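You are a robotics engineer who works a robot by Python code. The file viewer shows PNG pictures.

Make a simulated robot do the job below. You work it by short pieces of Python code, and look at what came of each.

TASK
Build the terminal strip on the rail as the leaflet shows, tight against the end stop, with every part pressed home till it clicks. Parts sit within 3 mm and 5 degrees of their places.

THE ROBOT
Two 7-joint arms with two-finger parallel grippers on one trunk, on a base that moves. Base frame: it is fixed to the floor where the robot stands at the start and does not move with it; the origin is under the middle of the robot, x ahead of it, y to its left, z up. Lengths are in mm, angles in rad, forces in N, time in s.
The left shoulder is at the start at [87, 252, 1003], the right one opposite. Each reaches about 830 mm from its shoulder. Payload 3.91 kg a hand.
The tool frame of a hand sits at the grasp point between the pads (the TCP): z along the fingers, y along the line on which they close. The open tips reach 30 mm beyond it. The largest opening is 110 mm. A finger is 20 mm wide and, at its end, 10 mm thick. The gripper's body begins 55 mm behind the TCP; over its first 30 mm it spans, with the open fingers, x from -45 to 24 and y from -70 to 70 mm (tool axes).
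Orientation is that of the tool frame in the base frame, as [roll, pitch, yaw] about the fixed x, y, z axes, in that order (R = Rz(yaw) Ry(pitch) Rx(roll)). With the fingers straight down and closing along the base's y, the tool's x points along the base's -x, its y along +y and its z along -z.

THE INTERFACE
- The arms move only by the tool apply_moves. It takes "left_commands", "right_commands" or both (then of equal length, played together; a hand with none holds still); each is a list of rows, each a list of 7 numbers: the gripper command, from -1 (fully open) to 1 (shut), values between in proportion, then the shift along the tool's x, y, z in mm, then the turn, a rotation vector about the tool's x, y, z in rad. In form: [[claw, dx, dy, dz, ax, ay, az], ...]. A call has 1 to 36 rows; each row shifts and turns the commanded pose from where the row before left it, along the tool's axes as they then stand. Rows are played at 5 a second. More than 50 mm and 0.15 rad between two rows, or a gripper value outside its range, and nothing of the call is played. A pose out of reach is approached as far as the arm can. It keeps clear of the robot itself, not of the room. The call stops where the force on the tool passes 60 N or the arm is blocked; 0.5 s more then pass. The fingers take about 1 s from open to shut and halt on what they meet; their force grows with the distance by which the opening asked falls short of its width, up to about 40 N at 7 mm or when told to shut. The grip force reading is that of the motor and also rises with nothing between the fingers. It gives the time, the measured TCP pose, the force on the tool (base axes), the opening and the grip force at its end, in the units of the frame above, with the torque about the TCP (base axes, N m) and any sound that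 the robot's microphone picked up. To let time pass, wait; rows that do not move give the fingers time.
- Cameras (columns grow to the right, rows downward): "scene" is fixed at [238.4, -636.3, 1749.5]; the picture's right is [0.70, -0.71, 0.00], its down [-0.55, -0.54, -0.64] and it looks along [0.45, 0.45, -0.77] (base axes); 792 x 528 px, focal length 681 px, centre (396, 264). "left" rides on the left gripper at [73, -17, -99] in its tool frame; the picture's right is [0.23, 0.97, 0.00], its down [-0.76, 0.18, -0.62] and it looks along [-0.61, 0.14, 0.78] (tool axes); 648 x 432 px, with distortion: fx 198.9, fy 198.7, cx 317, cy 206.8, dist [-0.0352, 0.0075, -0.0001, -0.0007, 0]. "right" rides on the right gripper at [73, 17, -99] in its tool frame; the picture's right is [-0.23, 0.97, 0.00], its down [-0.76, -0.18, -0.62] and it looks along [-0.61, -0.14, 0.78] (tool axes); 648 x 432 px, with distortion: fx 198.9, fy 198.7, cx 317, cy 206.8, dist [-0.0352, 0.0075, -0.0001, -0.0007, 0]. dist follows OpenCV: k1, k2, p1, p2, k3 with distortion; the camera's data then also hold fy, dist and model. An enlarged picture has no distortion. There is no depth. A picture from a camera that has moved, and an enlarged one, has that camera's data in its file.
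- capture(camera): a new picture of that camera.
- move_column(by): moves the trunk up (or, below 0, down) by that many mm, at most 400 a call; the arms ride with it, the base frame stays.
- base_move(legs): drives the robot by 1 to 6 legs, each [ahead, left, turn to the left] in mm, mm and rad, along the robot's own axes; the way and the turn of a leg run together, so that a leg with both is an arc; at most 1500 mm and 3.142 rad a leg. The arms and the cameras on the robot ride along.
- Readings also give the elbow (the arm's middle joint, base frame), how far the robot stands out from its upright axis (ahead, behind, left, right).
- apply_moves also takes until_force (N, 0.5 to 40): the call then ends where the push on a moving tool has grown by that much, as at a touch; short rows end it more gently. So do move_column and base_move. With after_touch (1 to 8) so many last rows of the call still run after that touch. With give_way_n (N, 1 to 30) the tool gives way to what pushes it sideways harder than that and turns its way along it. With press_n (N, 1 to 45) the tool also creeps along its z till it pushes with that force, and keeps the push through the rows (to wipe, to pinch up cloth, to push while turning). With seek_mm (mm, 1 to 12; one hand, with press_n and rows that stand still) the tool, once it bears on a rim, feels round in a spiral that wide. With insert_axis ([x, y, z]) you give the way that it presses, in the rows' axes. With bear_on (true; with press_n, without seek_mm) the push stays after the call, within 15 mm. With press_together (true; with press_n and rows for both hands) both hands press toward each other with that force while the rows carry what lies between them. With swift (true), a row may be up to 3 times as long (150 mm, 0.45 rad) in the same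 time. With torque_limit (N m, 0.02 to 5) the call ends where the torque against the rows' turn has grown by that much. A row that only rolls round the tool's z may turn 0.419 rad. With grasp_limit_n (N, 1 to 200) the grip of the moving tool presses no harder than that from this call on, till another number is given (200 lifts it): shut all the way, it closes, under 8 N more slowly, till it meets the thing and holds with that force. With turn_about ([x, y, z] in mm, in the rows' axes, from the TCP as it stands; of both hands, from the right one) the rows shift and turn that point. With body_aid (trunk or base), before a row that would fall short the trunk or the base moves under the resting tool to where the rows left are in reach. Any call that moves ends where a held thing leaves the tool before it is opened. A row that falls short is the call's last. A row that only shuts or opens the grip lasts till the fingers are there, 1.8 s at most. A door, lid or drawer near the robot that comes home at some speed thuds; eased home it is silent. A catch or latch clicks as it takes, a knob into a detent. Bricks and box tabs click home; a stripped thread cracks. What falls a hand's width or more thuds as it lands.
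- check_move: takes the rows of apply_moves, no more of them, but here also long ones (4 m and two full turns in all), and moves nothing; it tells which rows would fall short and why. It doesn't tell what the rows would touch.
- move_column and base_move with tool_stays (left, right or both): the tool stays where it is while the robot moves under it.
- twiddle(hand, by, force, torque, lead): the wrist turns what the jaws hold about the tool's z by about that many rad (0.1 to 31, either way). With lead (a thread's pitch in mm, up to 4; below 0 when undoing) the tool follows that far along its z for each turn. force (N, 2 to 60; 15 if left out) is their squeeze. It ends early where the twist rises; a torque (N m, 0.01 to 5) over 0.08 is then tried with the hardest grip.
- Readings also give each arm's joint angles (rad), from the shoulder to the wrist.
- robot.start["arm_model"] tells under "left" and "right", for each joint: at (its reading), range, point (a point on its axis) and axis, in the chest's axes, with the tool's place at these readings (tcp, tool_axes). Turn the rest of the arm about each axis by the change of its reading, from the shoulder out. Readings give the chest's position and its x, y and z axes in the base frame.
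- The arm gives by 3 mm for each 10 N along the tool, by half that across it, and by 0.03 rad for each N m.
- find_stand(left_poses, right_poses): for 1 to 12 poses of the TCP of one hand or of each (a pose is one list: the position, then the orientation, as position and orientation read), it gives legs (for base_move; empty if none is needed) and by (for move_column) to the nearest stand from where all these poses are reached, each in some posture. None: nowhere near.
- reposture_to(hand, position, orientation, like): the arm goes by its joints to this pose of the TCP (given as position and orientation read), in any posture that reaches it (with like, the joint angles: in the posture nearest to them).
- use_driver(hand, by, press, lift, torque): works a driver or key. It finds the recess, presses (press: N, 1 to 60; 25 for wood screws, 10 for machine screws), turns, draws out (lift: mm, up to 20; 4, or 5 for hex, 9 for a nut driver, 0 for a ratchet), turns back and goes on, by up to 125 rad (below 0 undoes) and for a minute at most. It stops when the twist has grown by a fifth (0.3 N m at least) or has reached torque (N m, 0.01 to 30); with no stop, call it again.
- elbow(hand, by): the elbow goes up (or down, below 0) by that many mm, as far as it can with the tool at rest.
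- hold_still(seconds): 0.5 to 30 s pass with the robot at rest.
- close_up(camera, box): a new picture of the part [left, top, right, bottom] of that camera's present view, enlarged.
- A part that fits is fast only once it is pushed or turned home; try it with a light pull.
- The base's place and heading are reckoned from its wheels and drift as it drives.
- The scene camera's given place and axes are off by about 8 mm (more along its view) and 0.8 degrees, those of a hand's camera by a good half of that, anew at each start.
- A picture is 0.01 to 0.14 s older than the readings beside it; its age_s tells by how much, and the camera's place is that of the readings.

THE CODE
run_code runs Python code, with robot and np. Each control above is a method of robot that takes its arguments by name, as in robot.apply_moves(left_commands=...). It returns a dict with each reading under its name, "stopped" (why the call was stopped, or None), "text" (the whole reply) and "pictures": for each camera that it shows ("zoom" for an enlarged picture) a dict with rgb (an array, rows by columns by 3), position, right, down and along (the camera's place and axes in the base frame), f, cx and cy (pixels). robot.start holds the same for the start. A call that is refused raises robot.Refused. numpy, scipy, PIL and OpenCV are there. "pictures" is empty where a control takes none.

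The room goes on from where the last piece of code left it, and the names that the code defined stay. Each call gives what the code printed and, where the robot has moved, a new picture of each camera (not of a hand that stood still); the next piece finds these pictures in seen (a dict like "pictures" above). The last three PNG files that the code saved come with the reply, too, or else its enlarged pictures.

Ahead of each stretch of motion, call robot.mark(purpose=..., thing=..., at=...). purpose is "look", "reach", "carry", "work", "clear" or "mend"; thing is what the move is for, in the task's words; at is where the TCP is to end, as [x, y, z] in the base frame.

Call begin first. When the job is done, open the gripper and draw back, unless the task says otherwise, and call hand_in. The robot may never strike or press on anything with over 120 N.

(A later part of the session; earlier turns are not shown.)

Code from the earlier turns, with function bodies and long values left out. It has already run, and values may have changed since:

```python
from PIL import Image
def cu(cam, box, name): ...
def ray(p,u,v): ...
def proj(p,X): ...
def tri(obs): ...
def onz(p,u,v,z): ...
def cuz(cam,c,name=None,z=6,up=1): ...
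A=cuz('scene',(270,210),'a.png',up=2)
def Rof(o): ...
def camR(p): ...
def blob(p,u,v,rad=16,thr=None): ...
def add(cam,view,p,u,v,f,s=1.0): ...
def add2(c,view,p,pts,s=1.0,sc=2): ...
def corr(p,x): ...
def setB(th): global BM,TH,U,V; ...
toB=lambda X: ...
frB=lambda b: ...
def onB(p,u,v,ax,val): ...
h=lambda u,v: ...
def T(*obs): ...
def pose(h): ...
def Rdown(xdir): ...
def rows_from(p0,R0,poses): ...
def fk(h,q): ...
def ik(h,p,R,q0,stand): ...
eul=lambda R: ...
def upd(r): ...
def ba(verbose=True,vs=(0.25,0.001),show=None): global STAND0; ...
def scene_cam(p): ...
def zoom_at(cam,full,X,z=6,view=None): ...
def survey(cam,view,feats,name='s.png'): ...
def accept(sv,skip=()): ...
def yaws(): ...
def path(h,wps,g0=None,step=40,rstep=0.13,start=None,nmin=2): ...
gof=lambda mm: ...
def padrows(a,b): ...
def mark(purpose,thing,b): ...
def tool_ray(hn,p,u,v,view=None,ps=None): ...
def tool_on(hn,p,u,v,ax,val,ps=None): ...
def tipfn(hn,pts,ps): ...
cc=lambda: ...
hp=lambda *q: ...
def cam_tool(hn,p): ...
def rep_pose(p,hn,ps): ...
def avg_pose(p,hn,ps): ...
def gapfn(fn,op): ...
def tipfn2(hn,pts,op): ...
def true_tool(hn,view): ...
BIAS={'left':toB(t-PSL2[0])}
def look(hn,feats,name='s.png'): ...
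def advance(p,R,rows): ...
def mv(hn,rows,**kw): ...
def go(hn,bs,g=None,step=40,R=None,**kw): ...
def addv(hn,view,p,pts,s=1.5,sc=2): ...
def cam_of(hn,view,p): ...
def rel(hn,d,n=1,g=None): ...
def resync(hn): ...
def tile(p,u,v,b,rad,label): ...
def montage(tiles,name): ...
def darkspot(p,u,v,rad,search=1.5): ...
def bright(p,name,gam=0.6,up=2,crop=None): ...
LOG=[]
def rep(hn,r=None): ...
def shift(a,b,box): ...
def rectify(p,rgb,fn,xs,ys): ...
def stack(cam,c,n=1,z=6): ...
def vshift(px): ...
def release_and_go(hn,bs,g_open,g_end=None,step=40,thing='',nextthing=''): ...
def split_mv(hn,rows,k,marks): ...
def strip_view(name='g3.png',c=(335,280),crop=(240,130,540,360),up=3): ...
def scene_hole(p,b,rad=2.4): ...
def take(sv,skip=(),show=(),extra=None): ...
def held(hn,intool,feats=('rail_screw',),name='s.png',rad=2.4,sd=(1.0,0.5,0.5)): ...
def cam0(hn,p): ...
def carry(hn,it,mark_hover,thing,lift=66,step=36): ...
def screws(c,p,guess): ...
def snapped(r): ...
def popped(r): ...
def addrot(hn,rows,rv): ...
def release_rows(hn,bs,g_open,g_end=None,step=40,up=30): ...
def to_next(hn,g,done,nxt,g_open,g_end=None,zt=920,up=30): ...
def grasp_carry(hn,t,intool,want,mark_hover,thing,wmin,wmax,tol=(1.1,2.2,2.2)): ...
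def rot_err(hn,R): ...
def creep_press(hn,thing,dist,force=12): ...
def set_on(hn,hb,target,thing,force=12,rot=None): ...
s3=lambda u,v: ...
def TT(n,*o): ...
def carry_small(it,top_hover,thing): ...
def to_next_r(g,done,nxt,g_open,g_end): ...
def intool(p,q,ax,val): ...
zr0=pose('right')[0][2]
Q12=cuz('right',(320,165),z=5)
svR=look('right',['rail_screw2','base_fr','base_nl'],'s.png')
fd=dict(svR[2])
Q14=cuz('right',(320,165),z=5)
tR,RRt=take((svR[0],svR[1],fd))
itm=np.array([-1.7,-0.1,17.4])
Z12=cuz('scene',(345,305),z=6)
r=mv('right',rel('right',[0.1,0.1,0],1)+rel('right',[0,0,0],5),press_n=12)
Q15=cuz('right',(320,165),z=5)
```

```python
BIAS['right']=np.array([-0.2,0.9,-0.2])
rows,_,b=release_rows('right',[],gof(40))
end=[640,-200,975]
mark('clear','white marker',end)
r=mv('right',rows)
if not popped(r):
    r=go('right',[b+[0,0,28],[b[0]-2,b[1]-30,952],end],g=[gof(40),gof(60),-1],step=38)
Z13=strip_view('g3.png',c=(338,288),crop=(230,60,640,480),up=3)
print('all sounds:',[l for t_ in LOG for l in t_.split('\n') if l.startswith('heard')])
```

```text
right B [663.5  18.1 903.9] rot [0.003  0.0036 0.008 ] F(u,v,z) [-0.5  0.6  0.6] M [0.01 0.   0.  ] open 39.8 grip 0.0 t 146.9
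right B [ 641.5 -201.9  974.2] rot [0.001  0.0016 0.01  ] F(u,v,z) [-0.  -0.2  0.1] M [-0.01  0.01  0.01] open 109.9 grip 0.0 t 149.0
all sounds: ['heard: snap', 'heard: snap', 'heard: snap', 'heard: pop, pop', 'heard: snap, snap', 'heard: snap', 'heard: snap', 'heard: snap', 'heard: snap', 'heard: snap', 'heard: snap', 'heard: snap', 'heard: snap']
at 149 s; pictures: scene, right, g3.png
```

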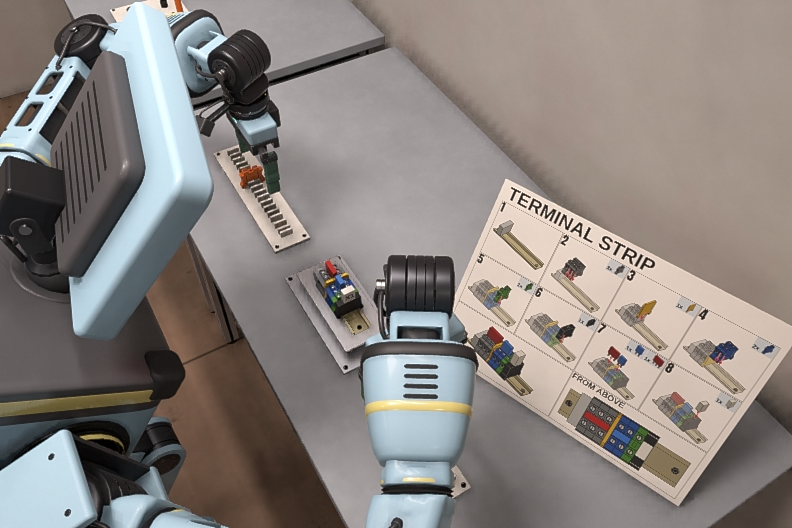

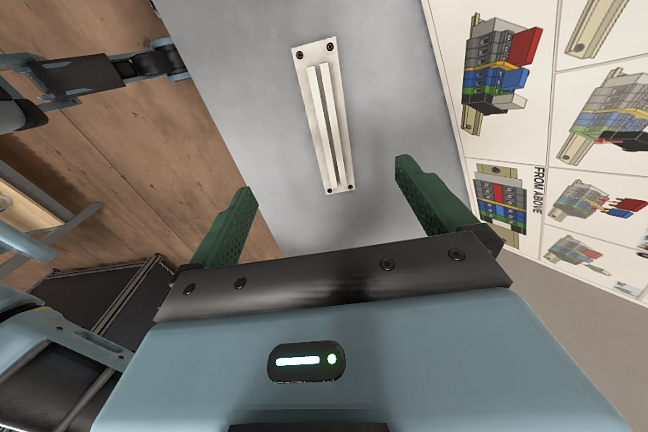

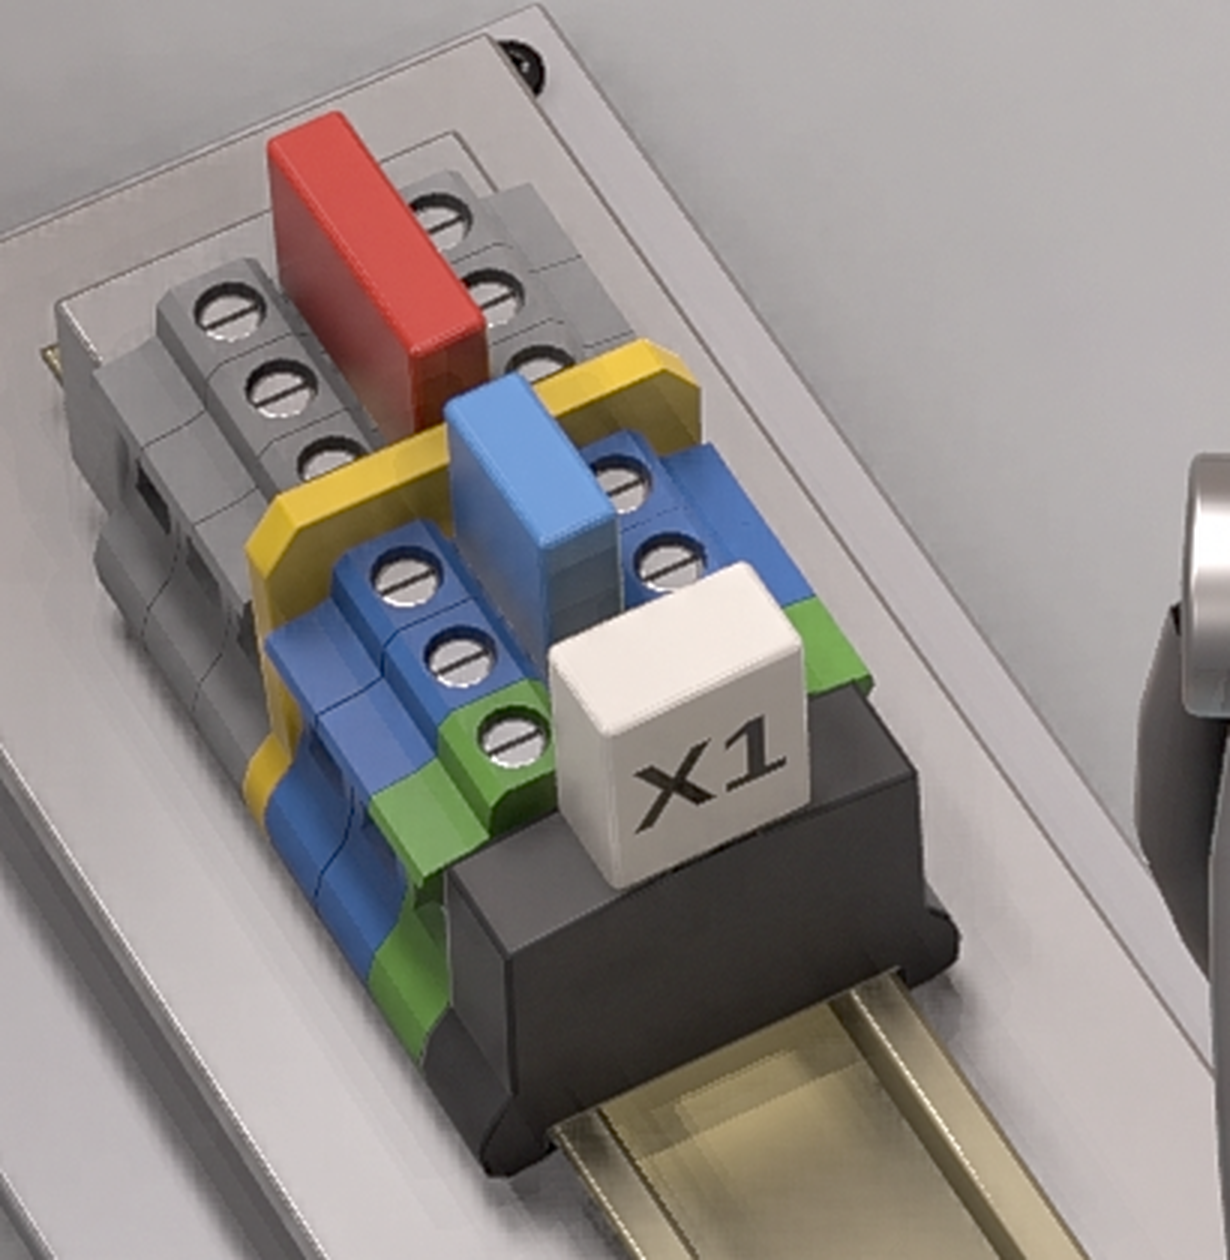

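```python
z13=scene_cam(Z13); s13=lambda u,v:(230+(u+.5)/3-.5,60+(v+.5)/3-.5)
STOP=91.1; want=dict(g1=5.1,g2=15.2,g3=25.4,b1=39.7,b2=49.9,green=60.0)
for (n,w),q in zip(want.items(),((230,316),(281,393),(331,470),(406,582),(460,661),(513,741))):
    x=onB(z13,*s13(*q),2,869.5); print(n,'from stop',round(STOP-x[1],1),'leaflet',w,'u',x[0].round(1))
for n,qs,z,w in(('red',((267,142),(340,110),(488,319),(414,355)),885.4,15.3),('blue bridge',((443,404),(518,371),(619,510),(543,546)),885.4,44.9),('marker',((548,648),(745,560),(803,642),(605,736)),888.3,71.5)):
    X=np.array([onB(z13,*s13(*q),2,z) for q in qs]); c=X.mean(0); e=X[1]-X[0]+X[2]-X[3]
    print(n,'from stop',round(STOP-c[1],1),'leaflet',w,'across',round(c[0]-663.7,1),'yaw deg',np.degrees(np.arctan2(e[1],e[0])).round(1))
O=cuz('scene',(270,210),z=6); print('orange spare moved (px)',shift(A,O,(225,10,300,60)))
Image.new('RGB',(8,8)).save('z.png')
```

```text
g1 from stop 5.5 leaflet 5.1 u 653.1
g2 from stop 15.7 leaflet 15.2 u 653.0
g3 from stop 25.8 leaflet 25.4 u 652.9
b1 from stop 40.4 leaflet 39.7 u 652.9
b2 from stop 50.6 leaflet 49.9 u 653.0
green from stop 60.7 leaflet 60.0 u 653.0
red from stop 15.2 leaflet 15.3 across 0.3 yaw deg 1.5
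blue bridge from stop 44.7 leaflet 44.9 across 0.3 yaw deg 0.6
marker from stop 71.4 leaflet 71.5 across 0.5 yaw deg 0.4
Traceback (most recent call last):
  File "code104", line 9, in <module>
    O=cuz('scene',(270,210),z=6); print('orange spare moved (px)',shift(A,O,(225,10,300,60)))
                                                                  ~~~~~^^^^^^^^^^^^^^^^^^^^^
  File "code41", line 8, in shift
    T_=A_[t_:b_,l:r_]; m=14; res=cv2.matchTemplate(B_[t_-m:b_+m,l-m:r_+m],T_,cv2.TM_CCOEFF_NORMED)
                                 ~~~~~~~~~~~~~~~~~^^^^^^^^^^^^^^^^^^^^^^^^^^^^^^^^^^^^^^^^^^^^^^^^
cv2.error: OpenCV(4.12.0) /io/opencv/modules/imgproc/src/templmatch.cpp:1179: error: (-215:Assertion failed) _img.size().height <= _templ.size().height && _img.size().width <= _templ.size().width in function 'matchTemplate'
at 149 s; pictures: 501_zoom.png
```

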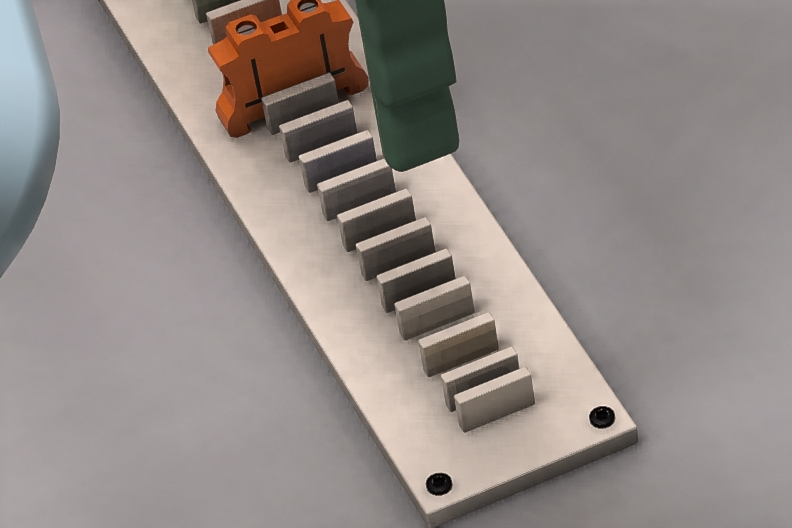

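Request:
hand_in()

```text
Handed in.
```

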